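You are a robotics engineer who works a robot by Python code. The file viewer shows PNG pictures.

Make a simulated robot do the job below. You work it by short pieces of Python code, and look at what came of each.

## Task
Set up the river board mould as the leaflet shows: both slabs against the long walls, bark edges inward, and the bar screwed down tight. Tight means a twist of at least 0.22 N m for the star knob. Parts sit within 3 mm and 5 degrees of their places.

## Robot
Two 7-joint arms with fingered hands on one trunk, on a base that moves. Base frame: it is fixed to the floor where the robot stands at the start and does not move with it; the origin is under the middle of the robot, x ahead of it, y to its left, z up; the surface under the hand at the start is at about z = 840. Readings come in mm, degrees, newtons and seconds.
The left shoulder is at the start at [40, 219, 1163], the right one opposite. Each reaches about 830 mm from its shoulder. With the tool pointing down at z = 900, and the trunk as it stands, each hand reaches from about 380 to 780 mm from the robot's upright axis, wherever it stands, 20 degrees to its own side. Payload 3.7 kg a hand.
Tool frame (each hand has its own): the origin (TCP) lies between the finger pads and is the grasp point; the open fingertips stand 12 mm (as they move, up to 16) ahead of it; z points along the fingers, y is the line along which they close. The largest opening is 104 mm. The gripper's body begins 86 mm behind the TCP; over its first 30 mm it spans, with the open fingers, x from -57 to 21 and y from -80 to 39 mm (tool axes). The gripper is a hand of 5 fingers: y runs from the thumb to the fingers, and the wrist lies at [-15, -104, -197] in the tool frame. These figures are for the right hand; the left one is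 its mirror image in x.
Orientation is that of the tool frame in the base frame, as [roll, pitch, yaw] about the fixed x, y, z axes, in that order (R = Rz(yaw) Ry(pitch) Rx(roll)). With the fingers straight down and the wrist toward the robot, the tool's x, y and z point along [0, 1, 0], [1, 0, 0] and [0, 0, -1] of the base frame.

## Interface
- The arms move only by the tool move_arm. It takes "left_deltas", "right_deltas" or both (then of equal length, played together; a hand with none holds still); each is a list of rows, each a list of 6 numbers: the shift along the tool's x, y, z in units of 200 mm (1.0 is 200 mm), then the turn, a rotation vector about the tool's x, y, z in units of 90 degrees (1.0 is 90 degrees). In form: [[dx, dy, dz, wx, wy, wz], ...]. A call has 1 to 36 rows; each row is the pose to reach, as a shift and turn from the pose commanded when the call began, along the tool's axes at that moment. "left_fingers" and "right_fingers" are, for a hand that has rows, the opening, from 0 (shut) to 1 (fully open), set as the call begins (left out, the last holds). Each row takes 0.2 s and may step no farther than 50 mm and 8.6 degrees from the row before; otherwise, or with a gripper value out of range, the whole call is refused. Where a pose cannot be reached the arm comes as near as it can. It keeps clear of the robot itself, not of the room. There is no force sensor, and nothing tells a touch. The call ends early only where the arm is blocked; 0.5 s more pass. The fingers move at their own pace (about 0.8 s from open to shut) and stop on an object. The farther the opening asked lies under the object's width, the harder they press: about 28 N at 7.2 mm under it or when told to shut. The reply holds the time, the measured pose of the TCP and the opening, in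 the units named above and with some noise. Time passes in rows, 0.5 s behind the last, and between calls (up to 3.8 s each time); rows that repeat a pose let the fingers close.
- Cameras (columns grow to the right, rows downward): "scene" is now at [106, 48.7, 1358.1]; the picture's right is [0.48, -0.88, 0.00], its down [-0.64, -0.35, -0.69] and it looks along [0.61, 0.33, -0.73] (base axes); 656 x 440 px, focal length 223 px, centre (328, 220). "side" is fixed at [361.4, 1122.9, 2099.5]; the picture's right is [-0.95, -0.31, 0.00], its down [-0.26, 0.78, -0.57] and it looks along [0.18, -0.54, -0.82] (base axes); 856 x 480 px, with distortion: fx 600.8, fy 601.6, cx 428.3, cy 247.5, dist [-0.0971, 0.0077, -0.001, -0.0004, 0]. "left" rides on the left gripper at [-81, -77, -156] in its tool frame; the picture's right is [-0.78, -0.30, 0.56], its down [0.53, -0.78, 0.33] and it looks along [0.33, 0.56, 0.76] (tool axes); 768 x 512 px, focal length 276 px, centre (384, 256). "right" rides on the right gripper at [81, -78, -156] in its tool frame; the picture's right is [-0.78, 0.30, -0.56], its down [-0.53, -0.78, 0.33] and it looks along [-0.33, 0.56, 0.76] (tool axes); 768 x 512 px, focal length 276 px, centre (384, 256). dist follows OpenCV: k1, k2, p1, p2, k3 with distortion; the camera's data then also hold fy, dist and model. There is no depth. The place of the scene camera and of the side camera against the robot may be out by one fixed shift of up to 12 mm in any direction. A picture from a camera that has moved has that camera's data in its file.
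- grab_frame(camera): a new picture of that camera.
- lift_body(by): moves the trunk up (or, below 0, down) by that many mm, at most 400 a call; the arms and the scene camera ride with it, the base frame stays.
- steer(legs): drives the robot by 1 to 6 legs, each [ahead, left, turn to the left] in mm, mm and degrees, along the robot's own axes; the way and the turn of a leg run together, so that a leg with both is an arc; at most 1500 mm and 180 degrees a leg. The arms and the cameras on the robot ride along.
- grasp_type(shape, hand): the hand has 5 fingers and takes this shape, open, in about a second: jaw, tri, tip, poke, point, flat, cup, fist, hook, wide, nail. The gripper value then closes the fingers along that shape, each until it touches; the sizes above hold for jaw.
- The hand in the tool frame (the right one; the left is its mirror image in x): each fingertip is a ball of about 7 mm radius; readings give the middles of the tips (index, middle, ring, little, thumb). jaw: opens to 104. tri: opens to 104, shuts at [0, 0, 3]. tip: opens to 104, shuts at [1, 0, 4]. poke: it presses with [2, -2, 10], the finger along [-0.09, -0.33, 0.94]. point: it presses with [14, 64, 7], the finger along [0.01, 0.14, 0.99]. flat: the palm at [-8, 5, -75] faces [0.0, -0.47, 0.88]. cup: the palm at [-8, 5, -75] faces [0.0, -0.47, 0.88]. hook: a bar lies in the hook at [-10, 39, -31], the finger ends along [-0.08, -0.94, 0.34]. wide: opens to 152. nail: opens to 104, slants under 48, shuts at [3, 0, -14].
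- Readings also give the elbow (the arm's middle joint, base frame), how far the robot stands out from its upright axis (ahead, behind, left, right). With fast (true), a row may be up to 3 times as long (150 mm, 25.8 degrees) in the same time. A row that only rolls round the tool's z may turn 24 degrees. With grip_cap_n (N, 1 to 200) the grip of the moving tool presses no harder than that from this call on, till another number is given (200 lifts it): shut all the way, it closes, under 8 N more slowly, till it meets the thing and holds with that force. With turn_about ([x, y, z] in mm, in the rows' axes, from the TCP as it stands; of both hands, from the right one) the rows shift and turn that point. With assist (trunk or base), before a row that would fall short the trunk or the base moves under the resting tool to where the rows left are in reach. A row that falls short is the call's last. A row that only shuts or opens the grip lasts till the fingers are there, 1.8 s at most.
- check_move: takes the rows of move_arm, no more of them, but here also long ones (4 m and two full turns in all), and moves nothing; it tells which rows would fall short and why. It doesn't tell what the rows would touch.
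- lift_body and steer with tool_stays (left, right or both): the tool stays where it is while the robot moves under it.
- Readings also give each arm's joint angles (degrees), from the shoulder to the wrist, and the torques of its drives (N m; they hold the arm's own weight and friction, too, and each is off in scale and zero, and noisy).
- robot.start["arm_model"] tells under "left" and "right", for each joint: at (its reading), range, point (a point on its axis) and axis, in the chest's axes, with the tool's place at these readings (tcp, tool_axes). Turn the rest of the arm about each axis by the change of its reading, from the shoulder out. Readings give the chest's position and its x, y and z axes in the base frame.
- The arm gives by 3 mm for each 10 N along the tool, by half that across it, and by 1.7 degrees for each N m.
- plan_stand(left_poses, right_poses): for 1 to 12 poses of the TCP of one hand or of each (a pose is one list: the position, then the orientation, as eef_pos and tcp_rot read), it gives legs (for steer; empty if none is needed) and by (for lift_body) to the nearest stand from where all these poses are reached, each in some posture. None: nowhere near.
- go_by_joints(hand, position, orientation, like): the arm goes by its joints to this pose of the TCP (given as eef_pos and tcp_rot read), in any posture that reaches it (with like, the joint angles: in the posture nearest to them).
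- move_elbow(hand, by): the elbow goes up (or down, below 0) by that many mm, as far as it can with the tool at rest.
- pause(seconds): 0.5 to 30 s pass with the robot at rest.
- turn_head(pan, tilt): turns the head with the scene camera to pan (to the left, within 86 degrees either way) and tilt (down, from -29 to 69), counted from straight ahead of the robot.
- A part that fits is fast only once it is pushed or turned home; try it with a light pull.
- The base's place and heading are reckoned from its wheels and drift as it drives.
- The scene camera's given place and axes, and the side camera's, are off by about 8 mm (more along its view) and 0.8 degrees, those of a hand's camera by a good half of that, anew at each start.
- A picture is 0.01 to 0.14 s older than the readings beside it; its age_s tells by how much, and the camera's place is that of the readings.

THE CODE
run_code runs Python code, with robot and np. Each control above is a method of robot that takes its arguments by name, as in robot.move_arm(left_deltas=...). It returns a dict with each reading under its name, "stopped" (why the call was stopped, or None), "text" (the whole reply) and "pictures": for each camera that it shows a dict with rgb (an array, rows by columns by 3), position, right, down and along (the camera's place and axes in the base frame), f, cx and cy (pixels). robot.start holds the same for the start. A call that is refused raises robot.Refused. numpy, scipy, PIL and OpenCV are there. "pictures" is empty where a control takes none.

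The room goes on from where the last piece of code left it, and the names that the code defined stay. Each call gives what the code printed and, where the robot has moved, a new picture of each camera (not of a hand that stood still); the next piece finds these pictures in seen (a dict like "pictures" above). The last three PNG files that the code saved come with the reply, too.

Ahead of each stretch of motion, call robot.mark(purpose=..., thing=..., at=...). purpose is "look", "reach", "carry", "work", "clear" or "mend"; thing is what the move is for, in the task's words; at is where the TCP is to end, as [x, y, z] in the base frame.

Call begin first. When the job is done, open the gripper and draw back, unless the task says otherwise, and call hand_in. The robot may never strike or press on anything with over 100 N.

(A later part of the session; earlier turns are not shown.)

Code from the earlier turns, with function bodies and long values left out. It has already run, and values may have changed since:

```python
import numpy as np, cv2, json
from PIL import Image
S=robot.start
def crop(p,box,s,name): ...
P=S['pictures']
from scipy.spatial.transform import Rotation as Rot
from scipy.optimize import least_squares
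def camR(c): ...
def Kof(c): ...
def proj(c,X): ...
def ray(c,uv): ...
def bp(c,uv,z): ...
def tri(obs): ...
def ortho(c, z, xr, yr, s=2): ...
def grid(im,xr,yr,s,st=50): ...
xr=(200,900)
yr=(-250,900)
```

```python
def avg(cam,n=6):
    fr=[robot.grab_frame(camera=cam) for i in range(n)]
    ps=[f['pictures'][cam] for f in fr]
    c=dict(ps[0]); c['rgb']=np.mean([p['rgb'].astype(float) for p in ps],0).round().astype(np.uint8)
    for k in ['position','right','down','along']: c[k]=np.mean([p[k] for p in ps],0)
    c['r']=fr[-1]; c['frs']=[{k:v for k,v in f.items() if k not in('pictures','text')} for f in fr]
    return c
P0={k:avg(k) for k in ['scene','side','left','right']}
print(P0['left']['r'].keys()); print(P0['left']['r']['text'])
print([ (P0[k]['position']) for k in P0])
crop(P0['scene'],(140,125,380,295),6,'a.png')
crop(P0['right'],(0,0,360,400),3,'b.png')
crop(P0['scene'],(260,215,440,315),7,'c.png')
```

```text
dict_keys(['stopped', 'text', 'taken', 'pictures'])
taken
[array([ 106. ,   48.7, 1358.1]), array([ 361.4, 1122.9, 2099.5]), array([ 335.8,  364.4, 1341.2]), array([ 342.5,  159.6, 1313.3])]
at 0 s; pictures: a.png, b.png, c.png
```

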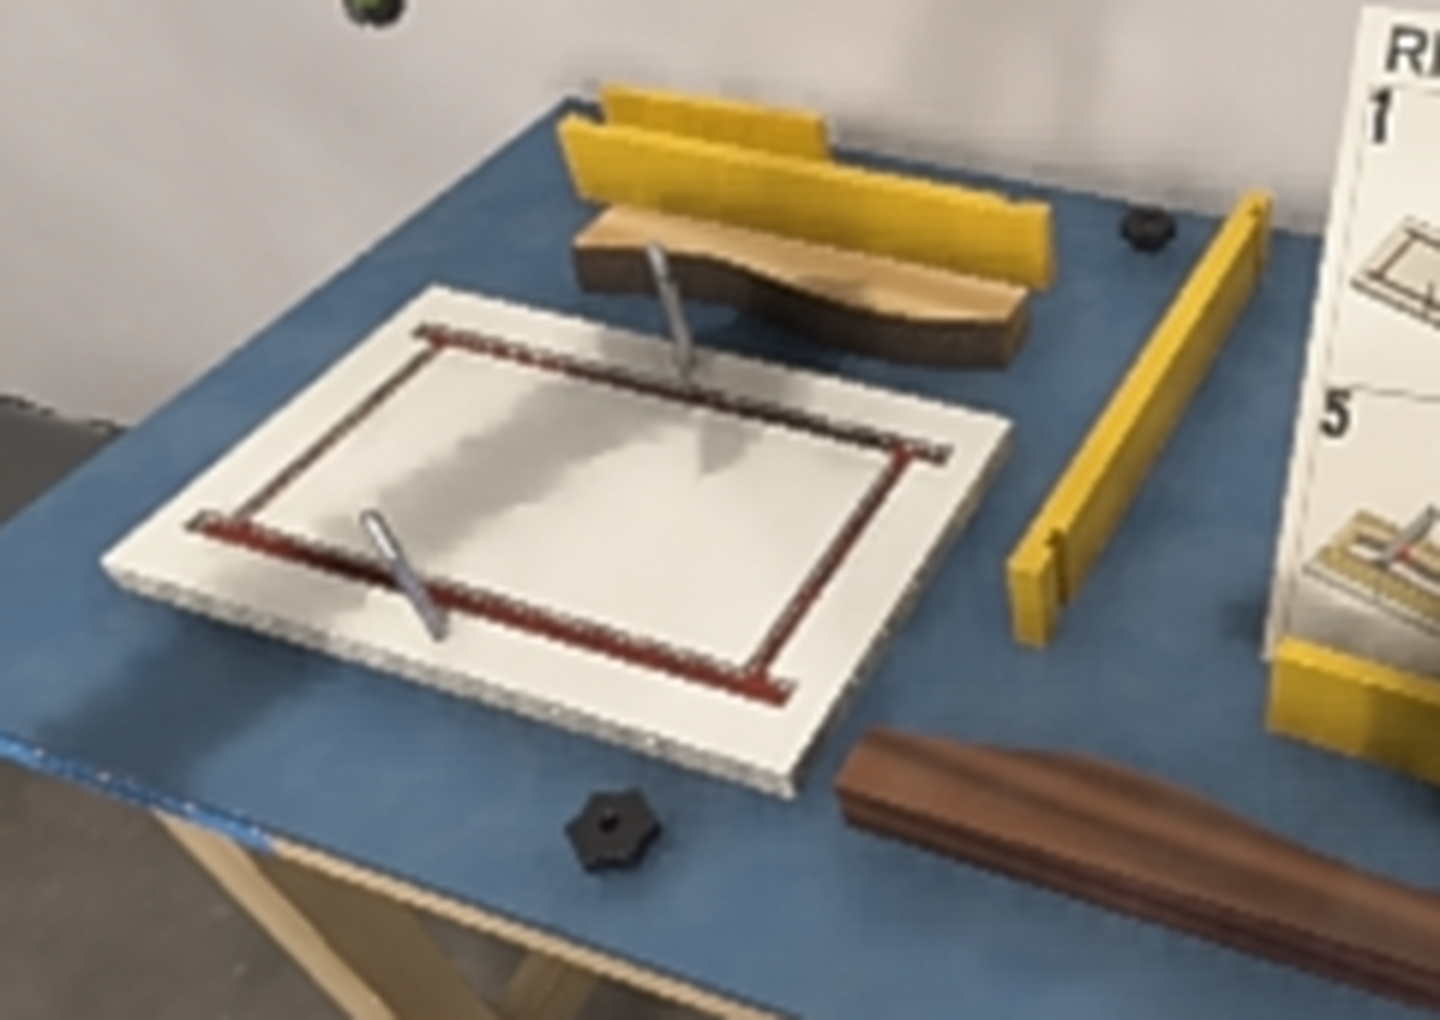

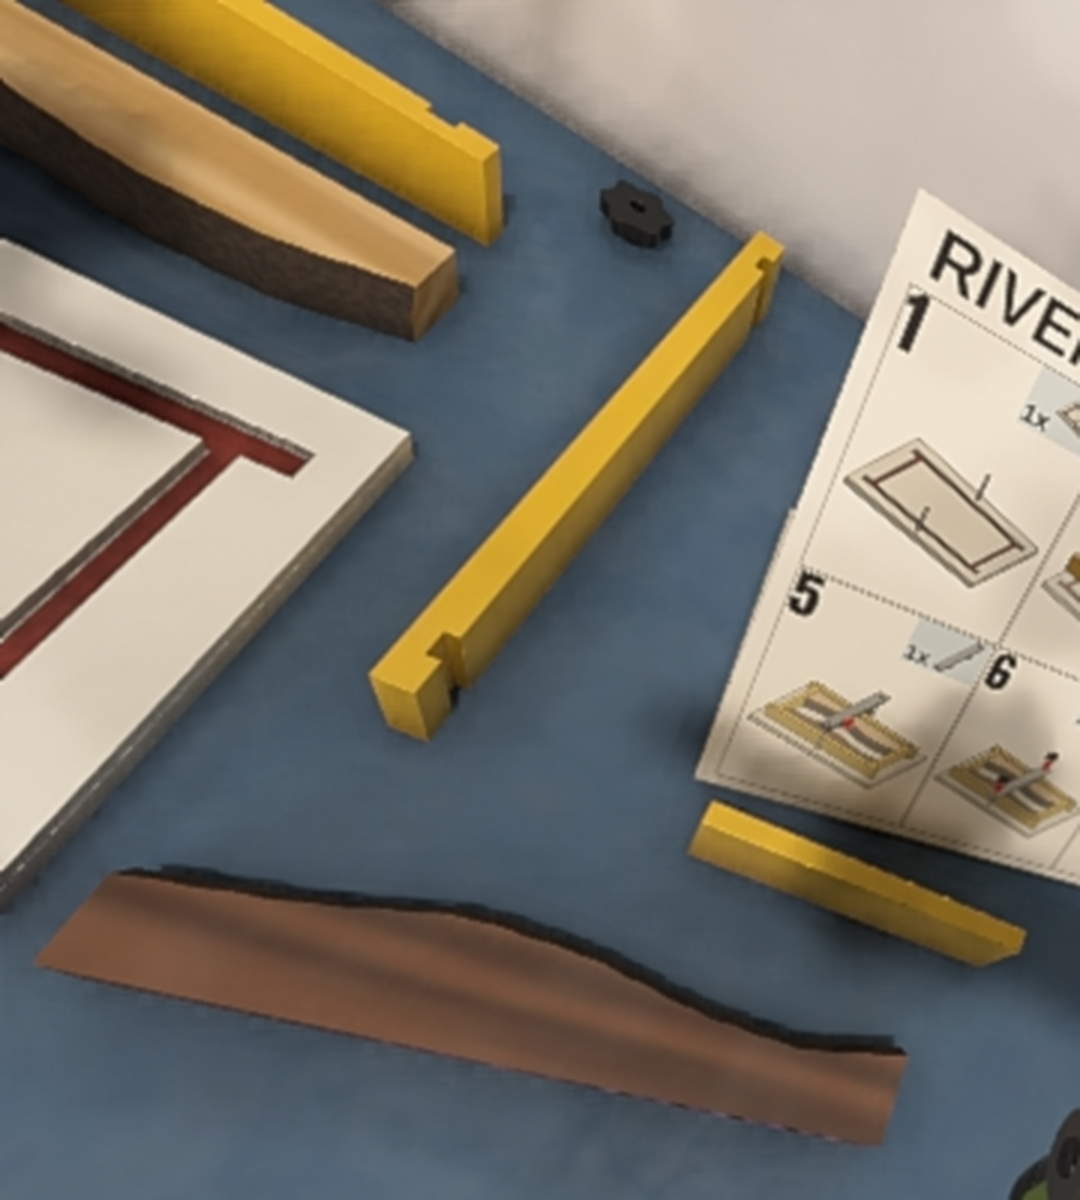

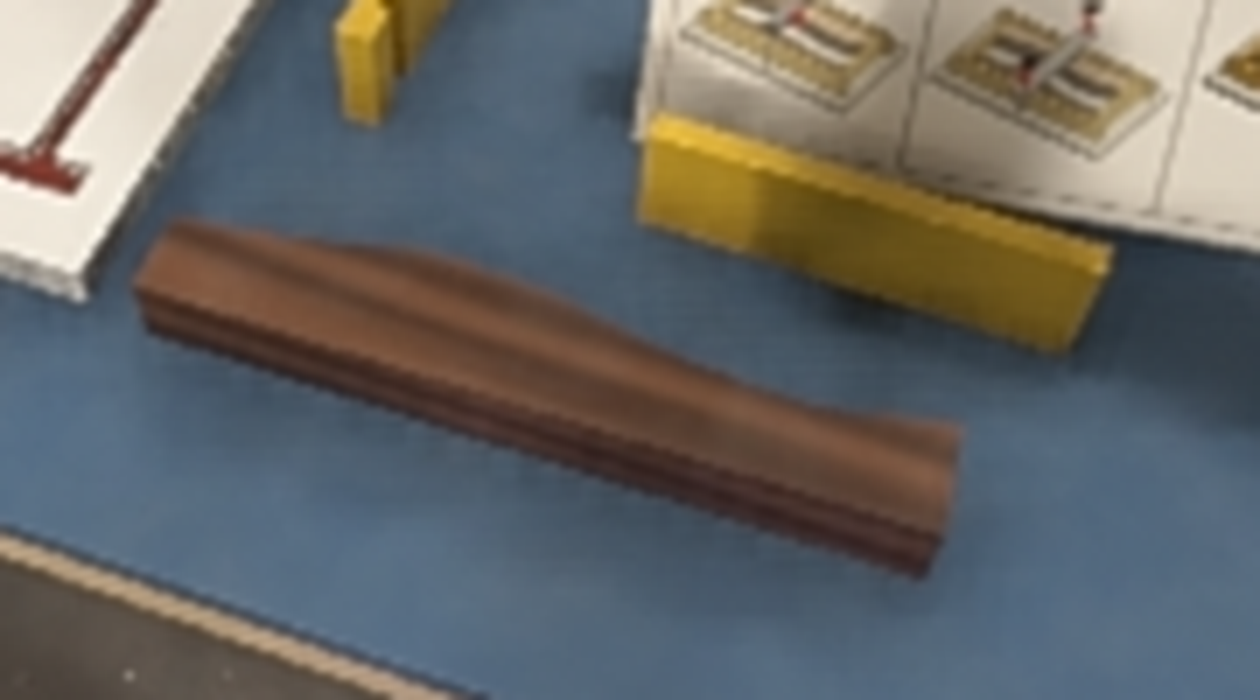

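```python
def Rz(a): a=np.radians(a); return np.array([[np.cos(a),-np.sin(a),0],[np.sin(a),np.cos(a),0],[0,0,1]])
def corr(c,e):
    # e: 3 shifts (camera axes, mm), 3 turns (camera axes, deg)
    R=camR(c); d=dict(c); d['position']=c['position']+R.T@e[:3]
    R2=(R.T@Rot.from_rotvec(np.radians(e[3:])).as_matrix()).T
    d['right'],d['down'],d['along']=R2; return d
pr={} # name:(value, prior mean, sigma)
def add(n,v,s=1e3): pr[n]=[float(v),float(v),s]
add('zt',840,5)
for n,v in dict(M=(430,565,9.3),A=(708,630,9.3),B=(650,335,97),E1=(750,740,12),E2=(490,90,5),O=(650,585,9),W=(360,175,8),BAR=(820,45,9)).items():
    for a,b in zip('xya',v): add(n+a,b)
for n,v in dict(bw=250,bl=400,bh=16,gi=83,go=99,gl=180,ei=150,su=113,sh=80,wl=360,wt=15,wh=55,el=176,et=11,eh=55,sl=298,st=30,kh=20,barl=250,barw=30,barh=25,K1x=285,K1y=402,K2x=815,K2y=420).items(): add(n,v)
for k in ['scene','side','left','right']:
    s=(8,0.6) if k in('scene','side') else (3,0.3)
    for i in range(6): add(f'{k}{i}',0,s[i//3])
def L(p,o,u,v,z): return np.array([p[o+'x'],p[o+'y'],p['zt']])+Rz(p[o+'a'])@np.array([u,v,z],float)
obs=[]
def ob(cam,org,s,lst):
    for uv,f in lst: obs.append((cam,np.array(org)+np.array(uv)/s,f))
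base=lambda a,b,t=1: (lambda p:L(p,'M',a*p['bw']/2,b*p['bl']/2,t*p['bh']))
gr=lambda a,w,b: (lambda p:L(p,'M',a*p[w],b*p['gl'],p['bh']))
pk=lambda a,b: (lambda p:L(p,'M',a*p['gi'],b*p['ei'],p['bh']))
stud=lambda a,t: (lambda p:L(p,'M',a*p['su'],0,p['bh']+t*p['sh']))
kn=lambda k: (lambda p:np.array([p[k+'x'],p[k+'y'],p['zt']+p['kh']]))
wl=lambda o,a,b,t: (lambda p:L(p,o,a*p['wt']/2,b*p['wl']/2,t*p['wh']))
ew=lambda o,a,b,t: (lambda p:L(p,o,a*p['et']/2,b*p['el']/2,t*p['eh']))
sb=lambda o,b,t: (lambda p:L(p,o,0,b*p['sl']/2,t*p['st']))
bar=lambda a,b: (lambda p:L(p,'BAR',a*p['barw']/2,b*p['barl']/2,p['barh']))
barh=lambda b: (lambda p:L(p,'BAR',0,b*p['su'],p['barh']))
# wall B: angle 97: local u = +y(left), local v = -x (near)
ob('scene',(140,125),6,[((434,284),base(1,1)),((1013,420),base(1,-1)),((787,775),base(-1,-1)),((100,563),base(-1,1)),((795,797),base(-1,-1,0)),
 ((369,516),stud(-1,1)),((440,632),stud(-1,0)),((654,248),stud(1,1)),((686,378),stud(1,0)),((610,822),kn('K1')),((1146,221),kn('K2')),
 ((1007,563),wl('B',1,1,1)),((1018,641),wl('B',1,1,0)),((1045,647),wl('B',-1,1,0)),((1043,212),wl('A',-1,-1,1)),((1043,291),wl('A',-1,-1,0)),((557,124),wl('A',-1,1,1)),((579,198),wl('A',-1,1,0)),
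 ((602,88),ew('E1',-1,1,1)),((822,120),ew('E1',-1,-1,1))])
ob('scene',(260,215),7,[((135,288),sb('W',1,1)),((147,328),sb('W',1,0)),((947,538),sb('W',-1,1)),((924,579),sb('W',-1,0)),((638,218),ew('E2',-1,1,0)),((1066,354),ew('E2',-1,-1,0)),((1113,247),ew('E2',1,-1,1)),((657,113),ew('E2',1,1,1))])
ob('right',(0,0),3,[((410,433),base(1,-1)),((414,459),base(1,-1,0)),((316,456),gr(1,'go',-1)),((293,477),gr(1,'gi',-1)),((203,440),pk(1,-1)),
 ((370,675),wl('B',1,1,1)),((414,694),wl('B',-1,1,1)),((428,741),wl('B',-1,1,0)),((387,724),wl('B',1,1,0)),((760,231),wl('B',1,-1,1)),((784,249),wl('B',-1,-1,1)),
 ((484,162),wl('A',-1,-1,1)),((499,146),wl('A',1,-1,1)),((488,246),wl('A',-1,-1,0)),((637,206),kn('K2')),
 ((714,801),ew('E2',1,1,1)),((689,853),ew('E2',-1,1,0)),((1026,931),ew('E2',1,-1,1)),((1021,951),ew('E2',-1,-1,1)),((980,966),ew('E2',-1,-1,0)),
 ((35,964),sb('W',1,1)),((882,1146),sb('W',-1,1)),((455,252),sb('O',-1,1)),((459,298),sb('O',-1,0))])
ob('left',(290,120),3,[((547,364),base(1,-1)),((902,739),base(-1,-1)),((258,1140),base(-1,1)),((803,699),gr(-1,'go',-1)),((779,672),gr(-1,'gi',-1)),((263,1055),gr(-1,'go',1)),((251,1026),gr(-1,'gi',1)),((727,706),pk(-1,-1)),
 ((555,421),gr(1,'go',-1)),((568,436),gr(1,'gi',-1)),((531,469),pk(1,-1)),((460,958),stud(-1,1)),((522,927),stud(-1,0)),((255,551),stud(1,1)),((326,577),stud(1,0)),((868,916),kn('K1')),((380,176),kn('K2')),
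 ((790,435),wl('B',1,1,1)),((820,416),wl('B',-1,1,1)),((800,467),wl('B',1,1,0)),((825,450),wl('B',-1,1,0)),((426,82),wl('B',1,-1,1)),((443,67),wl('B',-1,-1,1)),((350,235),wl('A',1,-1,1)),((394,283),wl('A',-1,-1,0)),
 ((964,710),sb('W',1,1)),((413,290),sb('O',-1,1)),((1048,238),ew('E2',1,1,1)),((1062,256),ew('E2',-1,1,1)),((1056,308),ew('E2',-1,1,0)),((1034,293),ew('E2',1,1,0))])
ob('left',(480,0),4,[((171,373),barh(1)),((121,388),bar(1,1)),((166,408),bar(-1,1))])
ob('side',(260,200),4,[((698,308),base(1,-1)),((1124,363),base(-1,-1)),((1081,1033),base(-1,1)),((586,961),base(1,1)),((748,344),gr(1,'go',-1)),((774,347),gr(1,'gi',-1)),((654,932),gr(1,'go',1)),((685,936),gr(1,'gi',1)),
 ((1041,381),gr(-1,'gi',-1)),((1068,384),gr(-1,'go',-1)),((990,981),gr(-1,'gi',1)),((1022,985),gr(-1,'go',1)),((1097,605),stud(-1,1)),((1077,675),stud(-1,0)),((677,617),stud(1,0)),((1197,464),kn('K1')),((340,254),kn('K2')),
 ((936,221),wl('B',1,1,1)),((937,204),wl('B',-1,1,1)),((927,273),wl('B',1,1,0)),((357,127),wl('B',1,-1,1)),((361,112),wl('B',-1,-1,1)),((364,180),wl('B',1,-1,0)),
 ((411,299),wl('A',1,-1,1)),((438,301),wl('A',-1,-1,1)),((267,890),wl('A',1,1,1)),((299,894),wl('A',-1,1,1)),((314,928),wl('A',-1,1,0)),((283,924),wl('A',1,1,0)),
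 ((232,583),ew('E1',1,-1,1)),((255,585),ew('E1',-1,-1,1)),((174,881),ew('E1',1,1,1)),((196,884),ew('E1',-1,1,1)),((215,919),ew('E1',-1,1,0)),((193,916),ew('E1',1,1,0)),
 ((514,321),sb('O',-1,1)),((413,793),sb('O',1,1)),((418,817),sb('O',1,0)),((1133,315),sb('W',1,1)),((1130,339),sb('W',1,0))])
ob('side',(350,20),4,[((174,394),bar(1,-1)),((220,398),bar(-1,-1)),((108,663),bar(1,1)),((158,668),bar(-1,1)),((194,411),barh(-1)),((136,645),barh(1)),((625,573),ew('E2',1,-1,1)),((643,575),ew('E2',-1,-1,1)),((793,656),sb('W',-1,1))])
names=list(pr)
def camsof(p): return {k:corr(P0[k],np.array([p[f'{k}{i}'] for i in range(6)])) for k in P0}
def res(x):
    p=dict(zip(names,x)); C=camsof(p)
    r=[(proj(C[c],f(p))[0]-uv)/0.5 for c,uv,f in obs]
    return np.r_[np.concatenate(r),[(p[n]-pr[n][1])/pr[n][2] for n in names]]
sol=least_squares(res,[pr[n][0] for n in names],loss='soft_l1',f_scale=2)
p0=dict(zip(names,sol.x)); sd=np.sqrt(np.diag(np.linalg.inv(sol.jac.T@sol.jac)))
print(' '.join(f'{n}={p0[n]:.2f}({s:.1f})' for n,s in zip(names,sd)))
r=sol.fun[:2*len(obs)].reshape(-1,2)*0.5; print('rms',np.sqrt((r**2).mean()))
for o,rr in zip(obs,r):
    if np.hypot(*rr)>1: print(o[0],o[1],rr)
C0=camsof(p0)
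```

```text
zt=838.93(3.3) Mx=434.39(2.7) My=570.55(2.8) Ma=9.41(0.2) Ax=713.41(3.5) Ay=636.98(3.2) Aa=9.73(0.2) Bx=651.25(3.1) By=327.64(2.6) Ba=96.83(0.2) E1x=753.04(3.8) E1y=743.55(3.7) E1a=13.43(0.4) E2x=498.10(2.7) E2y=95.17(2.8) E2a=6.51(0.3) Ox=669.30(3.3) Oy=590.61(3.1) Oa=9.65(0.3) Wx=366.06(2.5) Wy=176.04(2.5) Wa=9.42(0.2) BARx=832.27(4.1) BARy=46.58(3.5) BARa=10.11(0.3) bw=257.85(1.6) bl=401.83(2.3) bh=19.28(0.7) gi=80.92(0.5) go=96.11(0.6) gl=180.75(1.1) ei=150.48(1.0) su=112.46(0.7) sh=83.66(1.0) wl=361.27(2.1) wt=15.65(0.3) wh=55.12(0.7) el=171.11(1.1) et=11.64(0.5) eh=54.01(0.8) sl=299.24(1.8) st=30.99(0.8) kh=18.44(1.1) barl=258.28(2.1) barw=33.11(1.2) barh=32.94(1.7) K1x=284.76(2.5) K1y=403.91(2.4) K2x=817.42(4.0) K2y=424.70(3.0) scene0=2.40(3.2) scene1=-5.39(2.9) scene2=6.47(2.8) scene3=-0.26(0.2) scene4=-0.52(0.2) scene5=-0.17(0.2) side0=-4.46(4.8) side1=-4.23(4.3) side2=-1.05(6.5) side3=-0.19(0.1) side4=-0.14(0.2) side5=0.25(0.2) left0=1.97(2.3) left1=3.44(2.4) left2=-2.75(2.1) left3=-0.00(0.1) left4=-0.06(0.2) left5=0.06(0.2) right0=0.32(2.3) right1=-2.50(2.4) right2=1.01(2.2) right3=0.33(0.2) right4=0.27(0.2) right5=0.26(0.2)
rms 0.40961730147124187
scene [254.3 188. ] [ 0.8 -2. ]
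left [644.  205.3] [ 3.8 -0.1]
side [529.2 368.8] [-0.2 -1.6]
at 0 s; pictures: none, as the robot has not moved
```

```python
def px(org,s,uv): return np.array(org)+np.array(uv)/s
TL=tri([(C0['scene'],px((340,115),5,(135,55))),(C0['right'],px((220,50),4,(347,50))),(C0['left'],px((480,0),4,(64,185))),(C0['side'],px((350,20),4,(309,544)))]);print('TL',TL)
TR=tri([(C0['scene'],px((340,115),5,(1064,144))),(C0['right'],px((220,50),4,(1225,633))),(C0['side'],px((350,20),4,(340,78)))]);print('TR',TR)
BL=tri([(C0['scene'],px((340,115),5,(54,598))),(C0['right'],px((220,50),4,(47,838))),(C0['left'],px((480,0),4,(523,850)))]);print('BL',BL)
BR=tri([(C0['scene'],px((340,115),5,(833,738))),(C0['side'],px((350,20),4,(540,378)))]);print('BR',BR)
zt=p0['zt']
def toM(X,p=None):
    p=p or p0
    return (np.array(X)-[p['Mx'],p['My'],0])@Rz(p['Ma'])
print('in M frame',[toM(a[0]) for a in (TL,TR,BL,BR)])
for n,uv in dict(farleft=(247,819),farright=(280,369)).items(): print(n,toM(bp(C0['side'],px((350,20),4,uv),zt)))
for n,uv in dict(tab_farleft=(270,471),tab_farright=(378,95),tab_nearright=(578,116),tab_near=(572,470)).items(): X=bp(C0['side'],uv,zt);print(n,X,toM(X))
for o in ['A','B','E1','E2','O','W','BAR','K1','K2']: print(o,toM([p0[o+'x'],p0[o+'y'],zt]))
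print('robot',toM([0,0,0]))
for z in (150,250,300): print([bp(C0['side'],uv,z) for uv in [(700,350),(640,405),(620,265),(580,395)]])
crop(P0['side'],(540,0,856,440),3,'a.png')
crop(P0['scene'],(0,200,656,440),2,'b.png')
```

```text
TL (array([ 662.5,  238.9, 1103.8]), [array([ 0.1, -0.1]), array([0.1, 0. ]), array([-0.1,  0.2]), array([0.1, 0.1])])
TR (array([ 774.2, -167.1, 1105.2]), [array([0.2, 0. ]), array([ 0.1, -0.2]), array([0. , 0.2])])
BL (array([517.6, 197.6, 842.3]), [array([-0.1,  0. ]), array([0.1, 0. ]), array([-0. , -0.1])])
BR (array([ 628.3, -207.7,  842.9]), [array([-0.4,  0.2]), array([-0.1, -0.4])])
in M frame [array([ 170.9, -364.4, 1103.8]), array([ 214.7, -783.3, 1105.2]), array([  21.1, -381.5,  842.3]), array([  64.2, -799.5,  842.9])]
farleft [ 213.3 -362.1  838.9]
farright [ 259.4 -782.6  838.9]
tab_farleft [777.8 935.9 838.9] [398.5 304.3 838.9]
tab_farright [ 967.1 -192.8  838.9] [ 400.8 -840.1  838.9]
tab_nearright [ 359.  -293.6  838.9] [-215.6 -840.2  838.9]
tab_near [185.1 740.  838.9] [-218.2  207.9  838.9]
A [286.1  19.9 838.9]
B [ 174.3 -275.1  838.9]
E1 [342.6 118.6 838.9]
E2 [ -14.8 -479.4  838.9]
O [235.  -18.6 838.9]
W [-131.9 -378.   838.9]
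BAR [ 306.9 -581.9  838.9]
K1 [-174.9 -139.9  838.9]
K2 [ 354.  -206.5  838.9]
robot [-521.8 -491.9    0. ]
[array([-278.4,  -19.9,  150. ]), array([-94.4, 250. , 150. ]), array([  54.1, -294.3,  150. ]), array([109.2, 275.4, 150. ])]
[array([-245.4,   38.5,  250. ]), array([-70.8, 294.7, 250. ]), array([  70.1, -221.8,  250. ]), array([122.4, 318.7, 250. ])]
[array([-228.9,   67.8,  300. ]), array([-58.9, 317. , 300. ]), array([  78.1, -185.5,  300. ]), array([129. , 340.4, 300. ])]
at 0 s; pictures: a.png, b.png
```

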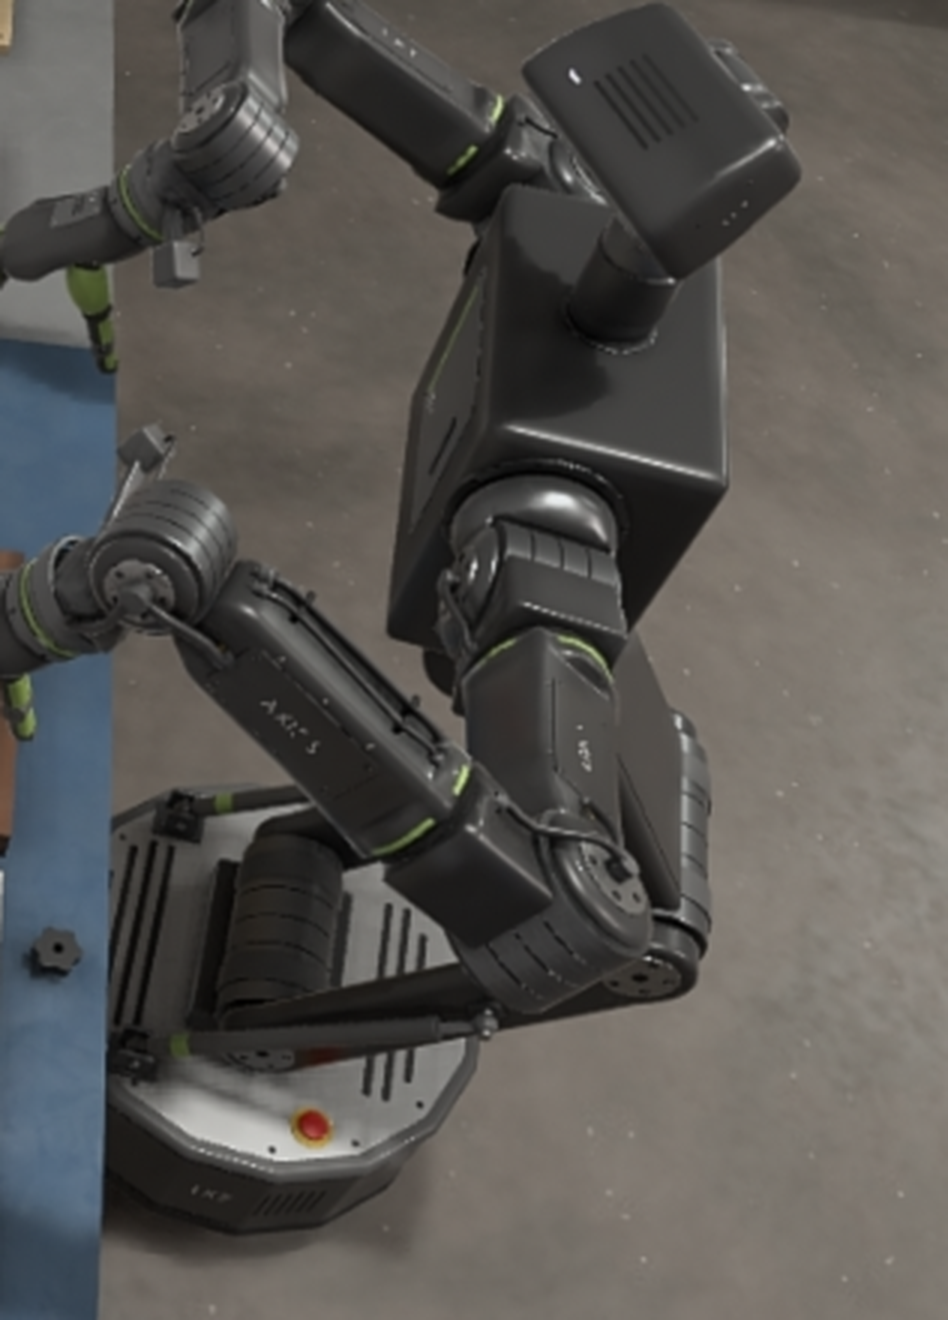

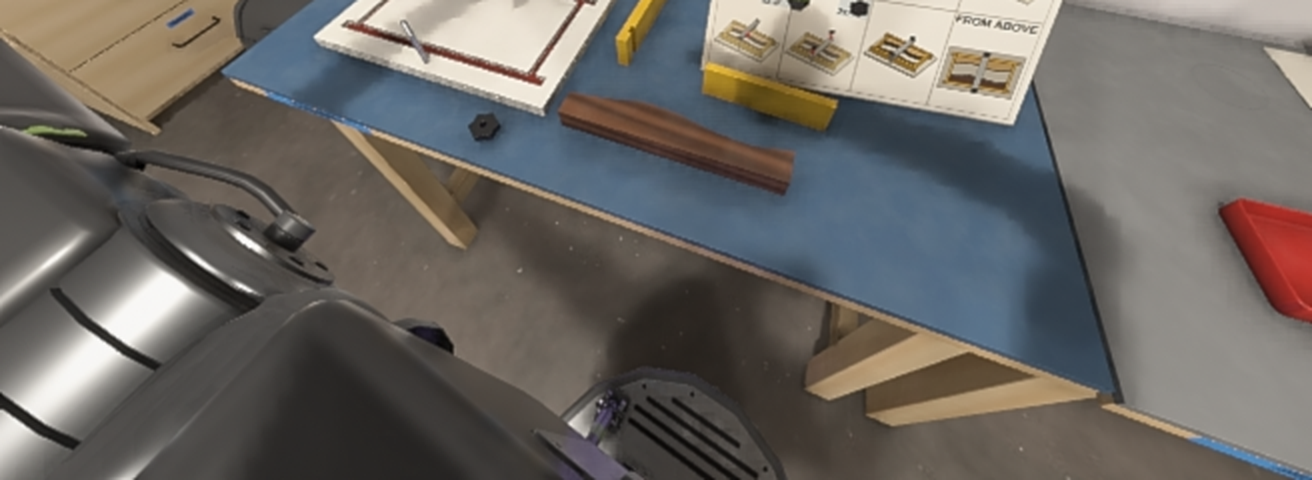

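```python
import time
for uv in [(232,324),(410,399),(440,412)]: print('leg',toM(bp(C0['scene'],uv,0)))
AM=S['arm_model']
def rotm(ax,a):
    ax=np.array(ax,float); ax/=np.linalg.norm(ax); K=np.array([[0,-ax[2],ax[1]],[ax[2],0,-ax[0]],[-ax[1],ax[0],0]]); return np.eye(3)+np.sin(a)*K+(1-np.cos(a))*K@K
ARM={h:dict(at=np.array(AM[h]['at']),pt=np.array(AM[h]['point']),ax=np.array(AM[h]['axis'])/np.linalg.norm(AM[h]['axis'],axis=1,keepdims=True),tcp=np.array(AM[h]['tcp']),R=Rot.from_matrix(np.array(AM[h]['tool_axes']).T).as_matrix(),rg=np.array(AM[h]['range'])) for h in ('left','right')}
def fk(h,q):
    A=ARM[h]; R=np.eye(3); t=np.zeros(3); pts=[];axs=[]
    for i in range(7):
        pts.append(R@A['pt'][i]+t); axs.append(R@A['ax'][i])
        Ri=rotm(A['ax'][i],np.radians(q[i]-A['at'][i])); t=t+R@(A['pt'][i]-Ri@A['pt'][i]); R=R@Ri
    return R@A['tcp']+t,R@A['R'],np.array(pts),np.array(axs)
def ik(h,p,R,q0,it=60,mid=0.0):
    q=np.array(q0,float); rg=ARM[h]['rg']; lo=rg[:,0]+2; hi=rg[:,1]-2
    for k in range(it):
        P_,R_,pts,axs=fk(h,q)
        e=np.r_[p-P_,200*Rot.from_matrix(R@R_.T).as_rotvec()]
        if np.linalg.norm(e)<0.2 and (k>3 or mid==0): break
        J=np.vstack([np.cross(axs,P_-pts).T,200*axs.T])
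        w=np.ones(7)
        for rep in range(2):
            Jw=J*w; dq=w*(Jw.T@np.linalg.solve(Jw@Jw.T+100*np.eye(6),e))
            bad=((q<=lo+1e-6)&(dq<0))|((q>=hi-1e-6)&(dq>0))
            if not bad.any(): break
            w[bad]=0
        if mid and k<4:
            z=(q-rg.mean(1))/((rg[:,1]-rg[:,0])/2); g=-mid*z**5
            dq+= g-np.linalg.pinv(J)@(J@g)
        dq=np.degrees(dq); m=np.abs(dq).max()
        if m>15: dq*=15/m
        q=np.clip(q+dq,lo,hi)
    P_,R_,pts,axs=fk(h,q)
    return q,np.linalg.norm(np.r_[p-P_,200*Rot.from_matrix(R@R_.T).as_rotvec()])
R0=np.array([[0,1,0],[1,0,0],[0,0,-1.]])
def Rt(psi,roll=0,pitch=0):
    # psi: heading of tool y; roll about tool y; pitch about tool x
    return Rz(psi)@R0@Rot.from_euler('y',roll,degrees=True).as_matrix()@Rot.from_euler('x',pitch,degrees=True).as_matrix()
for h in ARM:
    P_,R_,pts,axs=fk(h,ARM[h]['at']); print(h,np.linalg.norm(pts[3]-pts[1]),np.linalg.norm(pts[5]-pts[3]),(pts[5]-P_)@R_,(pts[6]-P_)@R_, np.round(axs[6]@R_*100))
r=robot.check_move(right_deltas=[[0,0,0.2,0,0,0],[0,0,0.2,0,0,-0.5]]); print(r)
```

```text
leg [-166.2  218.9    0. ]
leg [-171.6 -788.6    0. ]
leg [-173.6 -923.4    0. ]
left 317.78867191893426 293.45340345615347 [  14.9 -104.4 -197.2] [  14.9  -71.4 -153.3] [  0. -60. -80.]
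right 317.84872187882087 293.51638795815137 [ -15.  -104.5 -197.2] [ -15.   -71.4 -153.3] [ 0. 60. 80.]
{'stopped': None, 'text': 'every row is in reach\nright fingertips at the last pose, as now bent (base frame): [[455.0, 122.0, 1115.0], [468.0, 111.0, 1114.0], [480.0, 99.0, 1118.0], [489.0, 87.0, 1137.0], [376.0, 35.0, 1116.0]]', 'every row is in reach': '', 'right fingertips at the last pose, as now bent (base frame)': [[455.0, 122.0, 1115.0], [468.0, 111.0, 1114.0], [480.0, 99.0, 1118.0], [489.0, 87.0, 1137.0], [376.0, 35.0, 1116.0]], 'pictures': {}}
at 0 s; pictures: scene, side
```

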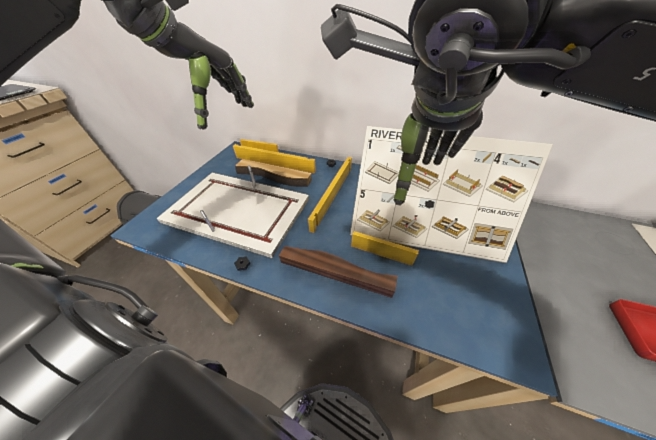

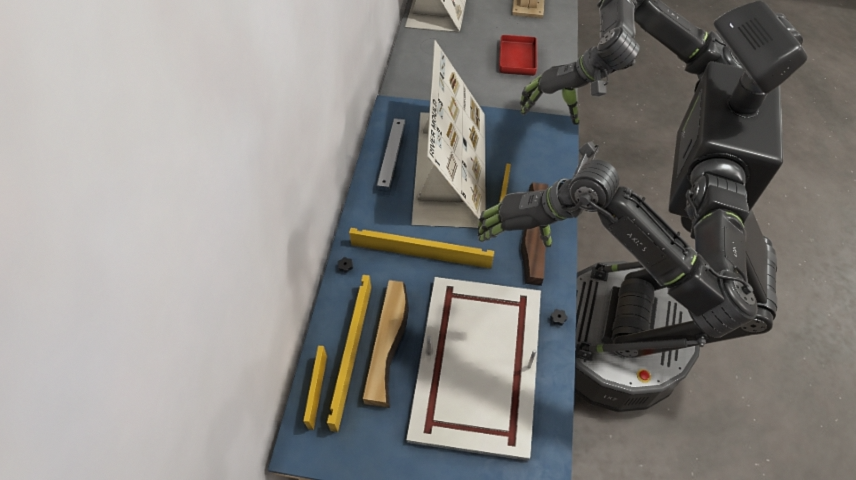

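```python
def Rof(rpy): return Rot.from_euler('xyz',rpy,degrees=True).as_matrix()
def rpy(R): return Rot.from_matrix(R).as_euler('xyz',degrees=True)
ST=dict(S)   # last readings
CMD={h:(np.array(S[h+'_eef_pos']),Rof(S[h+'_tcp_rot'])) for h in ('left','right')}
def row(h,p,R,ref=None):
    p0_,R0_=ref or CMD[h]
    return list(np.r_[R0_.T@(np.array(p)-p0_)/200,Rot.from_matrix(R0_.T@R).as_rotvec()/(np.pi/2)])
def chk(h,poses):
    r=robot.check_move(**{h+'_deltas':[row(h,p,R) for p,R in poses]}); return r['text'].split('\n'+h+' fingertips')[0]
for h,sg in (('left',1),('right',-1)):
    for x,y,psi in [(300,0,0),(300,100,0),(300,220,0),(340,0,0),(340,100,0),(380,0,0),(480,100,-180*sg),(480,220,-180*sg),(520,100,-180*sg),(230,100,-90*sg),(280,0,-90*sg)]:
        p=np.array([x,y*sg,889.]); 
        print(h,x,y*sg,psi,chk(h,[(p+[0,0,100],Rt(psi/2)),(p+[0,0,60],Rt(psi)),(p,Rt(psi))]))
```

```text
left 300 0 0 left hand would fall short: row 1, 2, 3 (row 1: joint 4 at its end (1 is at the shoulder); short by 212.0 mm and 0.0 degrees; another posture of the arm reaches the last pose; with assist the robot looks for a place from which the rows are in reach)
left 300 100 0 left hand would fall short: row 1, 2, 3 (row 1: joint 4 at its end (1 is at the shoulder); short by 171.0 mm and 0.0 degrees; the last pose is in reach with the trunk moved by -250.0 mm; with assist the robot looks for a place from which the rows are in reach)
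left 300 220 0 left hand would fall short: row 1, 2, 3 (row 1: joint 4 at its end (1 is at the shoulder); short by 105.0 mm and 0.0 degrees; the last pose is in reach with the trunk moved by -250.0 mm; with assist the robot looks for a place from which the rows are in reach)
left 340 0 0 left hand would fall short: row 1, 2, 3 (row 1: joint 1, 2 at its end (1 is at the shoulder); short by 84.0 mm and 0.0 degrees; another posture of the arm reaches the last pose; with assist the robot looks for a place from which the rows are in reach)
left 340 100 0 left hand would fall short: row 1, 2, 3 (row 1: joint 4 at its end (1 is at the shoulder); short by 112.0 mm and 0.0 degrees; another posture of the arm reaches the last pose; with assist the robot looks for a place from which the rows are in reach)
left 380 0 0 left hand would fall short: row 1, 2, 3 (row 1: joint 1, 2 at its end (1 is at the shoulder); short by 80.0 mm and 0.0 degrees; another posture of the arm reaches the last pose; with assist the robot looks for a place from which the rows are in reach)
left 480 100 -180 left hand would fall short: row 2, 3 (row 2: the arm would meet the other arm; short by 28.0 mm and 186.0 degrees; another posture of the arm reaches the last pose; with assist the robot looks for a place from which the rows are in reach)
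left 480 220 -180 left hand would fall short: row 2, 3 (row 2: joint 1, 2 at its end (1 is at the shoulder); short by 17.0 mm and 114.0 degrees; another posture of the arm reaches the last pose; with assist the robot looks for a place from which the rows are in reach)
left 520 100 -180 left hand would fall short: row 1, 2, 3 (row 1: joint 1, 2 at its end (1 is at the shoulder); short by 10.0 mm and 2.0 degrees; another posture of the arm reaches the last pose; with assist the robot looks for a place from which the rows are in reach)
left 230 100 -90 left hand would fall short: row 1, 2, 3 (row 1: joint 4 at its end (1 is at the shoulder); short by 192.0 mm and 20.0 degrees; the last pose is in reach with the trunk moved by 50.0 mm; with assist the robot looks for a place from which the rows are in reach)
left 280 0 -90 left hand would fall short: row 1, 2, 3 (row 1: joint 4 at its end (1 is at the shoulder); short by 195.0 mm and 17.0 degrees; another posture of the arm reaches the last pose; with assist the robot looks for a place from which the rows are in reach)
right 300 0 0 every row is in reach
right 300 -100 0 right hand would fall short: row 1, 2, 3 (row 1: joint 4 at its end (1 is at the shoulder); short by 52.0 mm and 0.0 degrees; the last pose is in reach with the trunk moved by -250.0 mm; with assist the robot looks for a place from which the rows are in reach)
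right 300 -220 0 right hand would fall short: row 1, 2, 3 (row 1: joint 4 at its end (1 is at the shoulder); short by 127.0 mm and 0.0 degrees; the last pose is in reach with the trunk moved by -250.0 mm; with assist the robot looks for a place from which the rows are in reach)
right 340 0 0 every row is in reach
right 340 -100 0 right hand would fall short: row 1, 2, 3 (row 1: joint 4 at its end (1 is at the shoulder); short by 12.0 mm and 0.0 degrees; another posture of the arm reaches the last pose; with assist the robot looks for a place from which the rows are in reach)
right 380 0 0 every row is in reach
right 480 -100 180 right hand would fall short: row 1, 2, 3 (row 1: joint 7 at its end (1 is at the shoulder); short by 80.0 mm and 29.0 degrees; another posture of the arm reaches the last pose; with assist the robot looks for a place from which the rows are in reach)
right 480 -220 180 right hand would fall short: row 1, 2, 3 (row 1: joint 7 at its end (1 is at the shoulder); short by 126.0 mm and 35.0 degrees; another posture of the arm reaches the last pose; with assist the robot looks for a place from which the rows are in reach)
right 520 -100 180 right hand would fall short: row 1, 2, 3 (row 1: joint 7 at its end (1 is at the shoulder); short by 92.0 mm and 31.0 degrees; another posture of the arm reaches the last pose; with assist the robot looks for a place from which the rows are in reach)
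right 230 -100 90 right hand would fall short: row 1, 2, 3 (row 1: joint 4 at its end (1 is at the shoulder); short by 117.0 mm and 17.0 degrees; the last pose is in reach with the trunk moved by 50.0 mm; with assist the robot looks for a place from which the rows are in reach)
right 280 0 90 right hand would fall short: row 1, 2 (row 1: joint 4 at its end (1 is at the shoulder); short by 11.0 mm and 2.0 degrees; another posture of the arm reaches the last pose; with assist the robot looks for a place from which the rows are in reach)
at 0 s; pictures: scene, side
```

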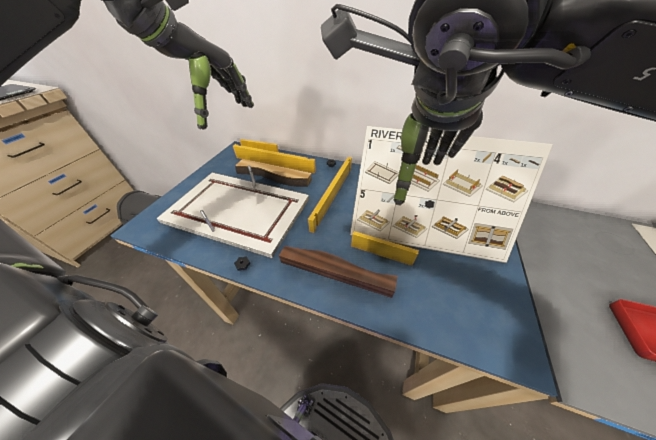

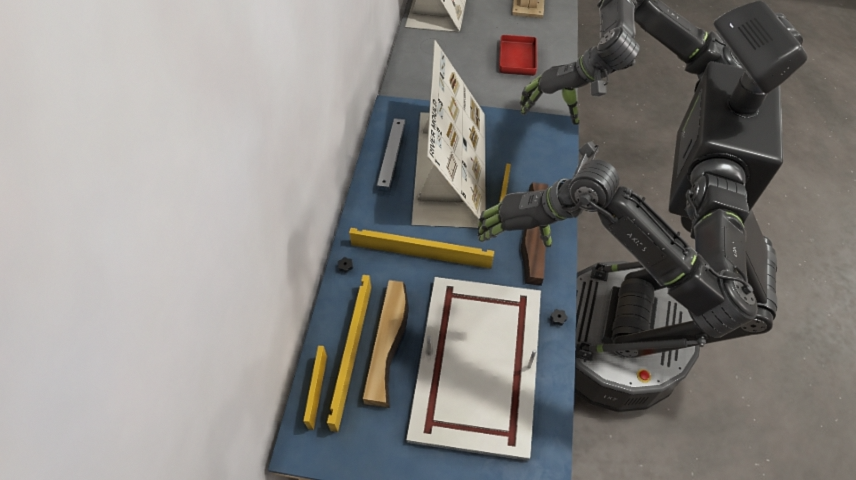

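```python
for q4 in (2,30,60,100,130,144):
    q=ARM['left']['at'].copy(); q[3]=q4; _,_,pts,_=fk('left',q); print(q4,np.linalg.norm(pts[5]-pts[1]))
def chest_of(stand):  # stand: (u,v,heading,z) in the M frame
    return np.array([stand[0],stand[1],stand[3]]),Rz(stand[2])
def toC(stand,p,R):
    c,Rc=chest_of(stand); return Rc.T@(np.array(p,float)-c),Rc.T@R
rng=np.random.default_rng(0)
def allik(h,p,R,n=40):
    rg=ARM[h]['rg']; out=[]
    for i in range(n):
        q,e=ik(h,p,R,rng.uniform(rg[:,0],rg[:,1]),it=80,mid=0.2)
        if e<0.5: out.append(q)
    return out
def marg(h,q): rg=ARM[h]['rg']; return np.minimum(q-rg[:,0],rg[:,1]-q)
st=(-400,-40,0,1163)
for nm,h,p,R in [('Bgrasp','left',(174,-275,876),Rt(-92.6)),('Bgrasp','right',(174,-275,876),Rt(-92.6)),('Bplace180','left',(88,-28,889),Rt(180)),('Bplace180','right',(88,28,889),Rt(180)),('Agrasp','left',(286,20,876),Rt(0)),('Aplace','left',(-88,-28,889),Rt(0)),('Aplace','right',(-88,28,889),Rt(0))]:
    sols=allik(h,*toC(st,p,R),n=25); print(nm,h,len(sols))
    sols.sort(key=lambda q:-marg(h,q).min())
    for q in sols[:5]: print('   ',q,'elbow',fk(h,q)[2][3],'m',marg(h,q).min().round(0))
```

```text
2 610.5364060981984
30 599.5276500636164
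60 548.338362160209
100 423.09028879141226
130 294.8258357683915
144 227.6803939819683
Bgrasp left 0
Bgrasp right 14
    [  98.3   14.5 -127.6   63.1   89.1  -90.3  138.7] elbow [ 347.9 -286.1   33.4] m 19.0
    [  98.8   14.2 -128.6   63.2  -90.1   89.8  -41.3] elbow [ 347.9 -284.7   35.6] m 18.0
    [  98.8   14.2 -128.7   63.1  -90.    89.7  -41.4] elbow [ 348.  -284.4   35.7] m 18.0
    [  91.8   18.2 -113.2   63.1 -103.2   98.1  -42.3] elbow [ 345.6 -303.5    2. ] m 17.0
    [ 100.3   12.9 -132.4   63.1   93.3  -87.6  138.6] elbow [ 348.2 -278.3   43.2] m 15.0
Bplace180 left 6
    [  89.3   -9.6 -119.7   28.7  -42.6  106.2   35.4] elbow [348.1 146.5 -12.6] m 9.0
    [  86.    -8.2 -105.7   28.6  123.8 -109.1 -142. ] elbow [348.4 152.  -26.1] m 6.0
    [  94.1  -13.9 -145.    28.7  -18.   102.7   29.3] elbow [343.9 129.2   6.5] m 2.0
    [  81.9   -7.7  -89.8   28.7  108.1 -113.  -140. ] elbow [347.  154.3 -42.4] m 2.0
    [ 81.9  -7.6 -89.7  28.7 -72.  113.   40.1] elbow [347.  154.5 -42.4] m 2.0
Bplace180 right 0
Agrasp left 11
    [  82.4    9.8  -94.5   50.7 -121.1   54.9 -127.1] elbow [351.3 250.8 -42. ] m 33.0
    [  77.2    9.7  -82.4   50.7 -130.1   59.4 -131. ] elbow [347.2 250.1 -65.7] m 33.0
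    [  89.4    8.2 -111.4   50.6   71.9  -47.9   56.8] elbow [354.9 243.   -9.3] m 31.0
    [ 67.1   5.9 -56.9  50.7  30.7 -66.9  39.1] elbow [ 334.9  232.5 -112.1] m 29.0
    [ 62.9   2.4 -44.5  50.6  21.  -69.5  33.4] elbow [ 327.5  216.1 -130.6] m 25.0
Aplace left 7
    [ 104.3    7.2 -119.5  136.2   51.3  -86.   136.5] elbow [347.7 238.7  70.3] m 8.0
    [ 101.7    8.6 -117.7  136.2   50.4  -88.4  134.5] elbow [349.8 246.3  56.7] m 8.0
    [ 100.1    9.4 -116.6  136.2 -130.2   89.9  -46.7] elbow [350.8 250.6  48.1] m 8.0
    [  77.1   16.8  -99.2  136.2 -140.9  107.7  -64.9] elbow [339.3 289.2 -70.6] m 7.0
    [  70.4   17.5  -94.   136.2 -145.   111.9  -70.7] elbow [ 328.6  293.  -103.3] m 3.0
Aplace right 11
    [  96.3   -4.3 -110.1  121.9   55.3  -92.8  130.8] elbow [ 352.2 -179.7   28.4] m 19.0
    [  92.1   -2.8 -107.5  121.9 -127.1   96.6  -52. ] elbow [ 354.3 -187.2    6.4] m 18.0
    [  97.4   -4.6 -110.8  121.9   56.   -91.8  131.5] elbow [ 351.3 -177.6   34.1] m 18.0
    [  97.8   -4.8 -111.   121.9 -123.8   91.4  -48.3] elbow [ 350.9 -176.8   36.2] m 18.0
    [ 102.8   -6.9 -114.   121.9   58.9  -86.5  134.8] elbow [ 345.1 -165.9   62. ] m 16.0
at 0 s; pictures: none, as the robot has not moved
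```

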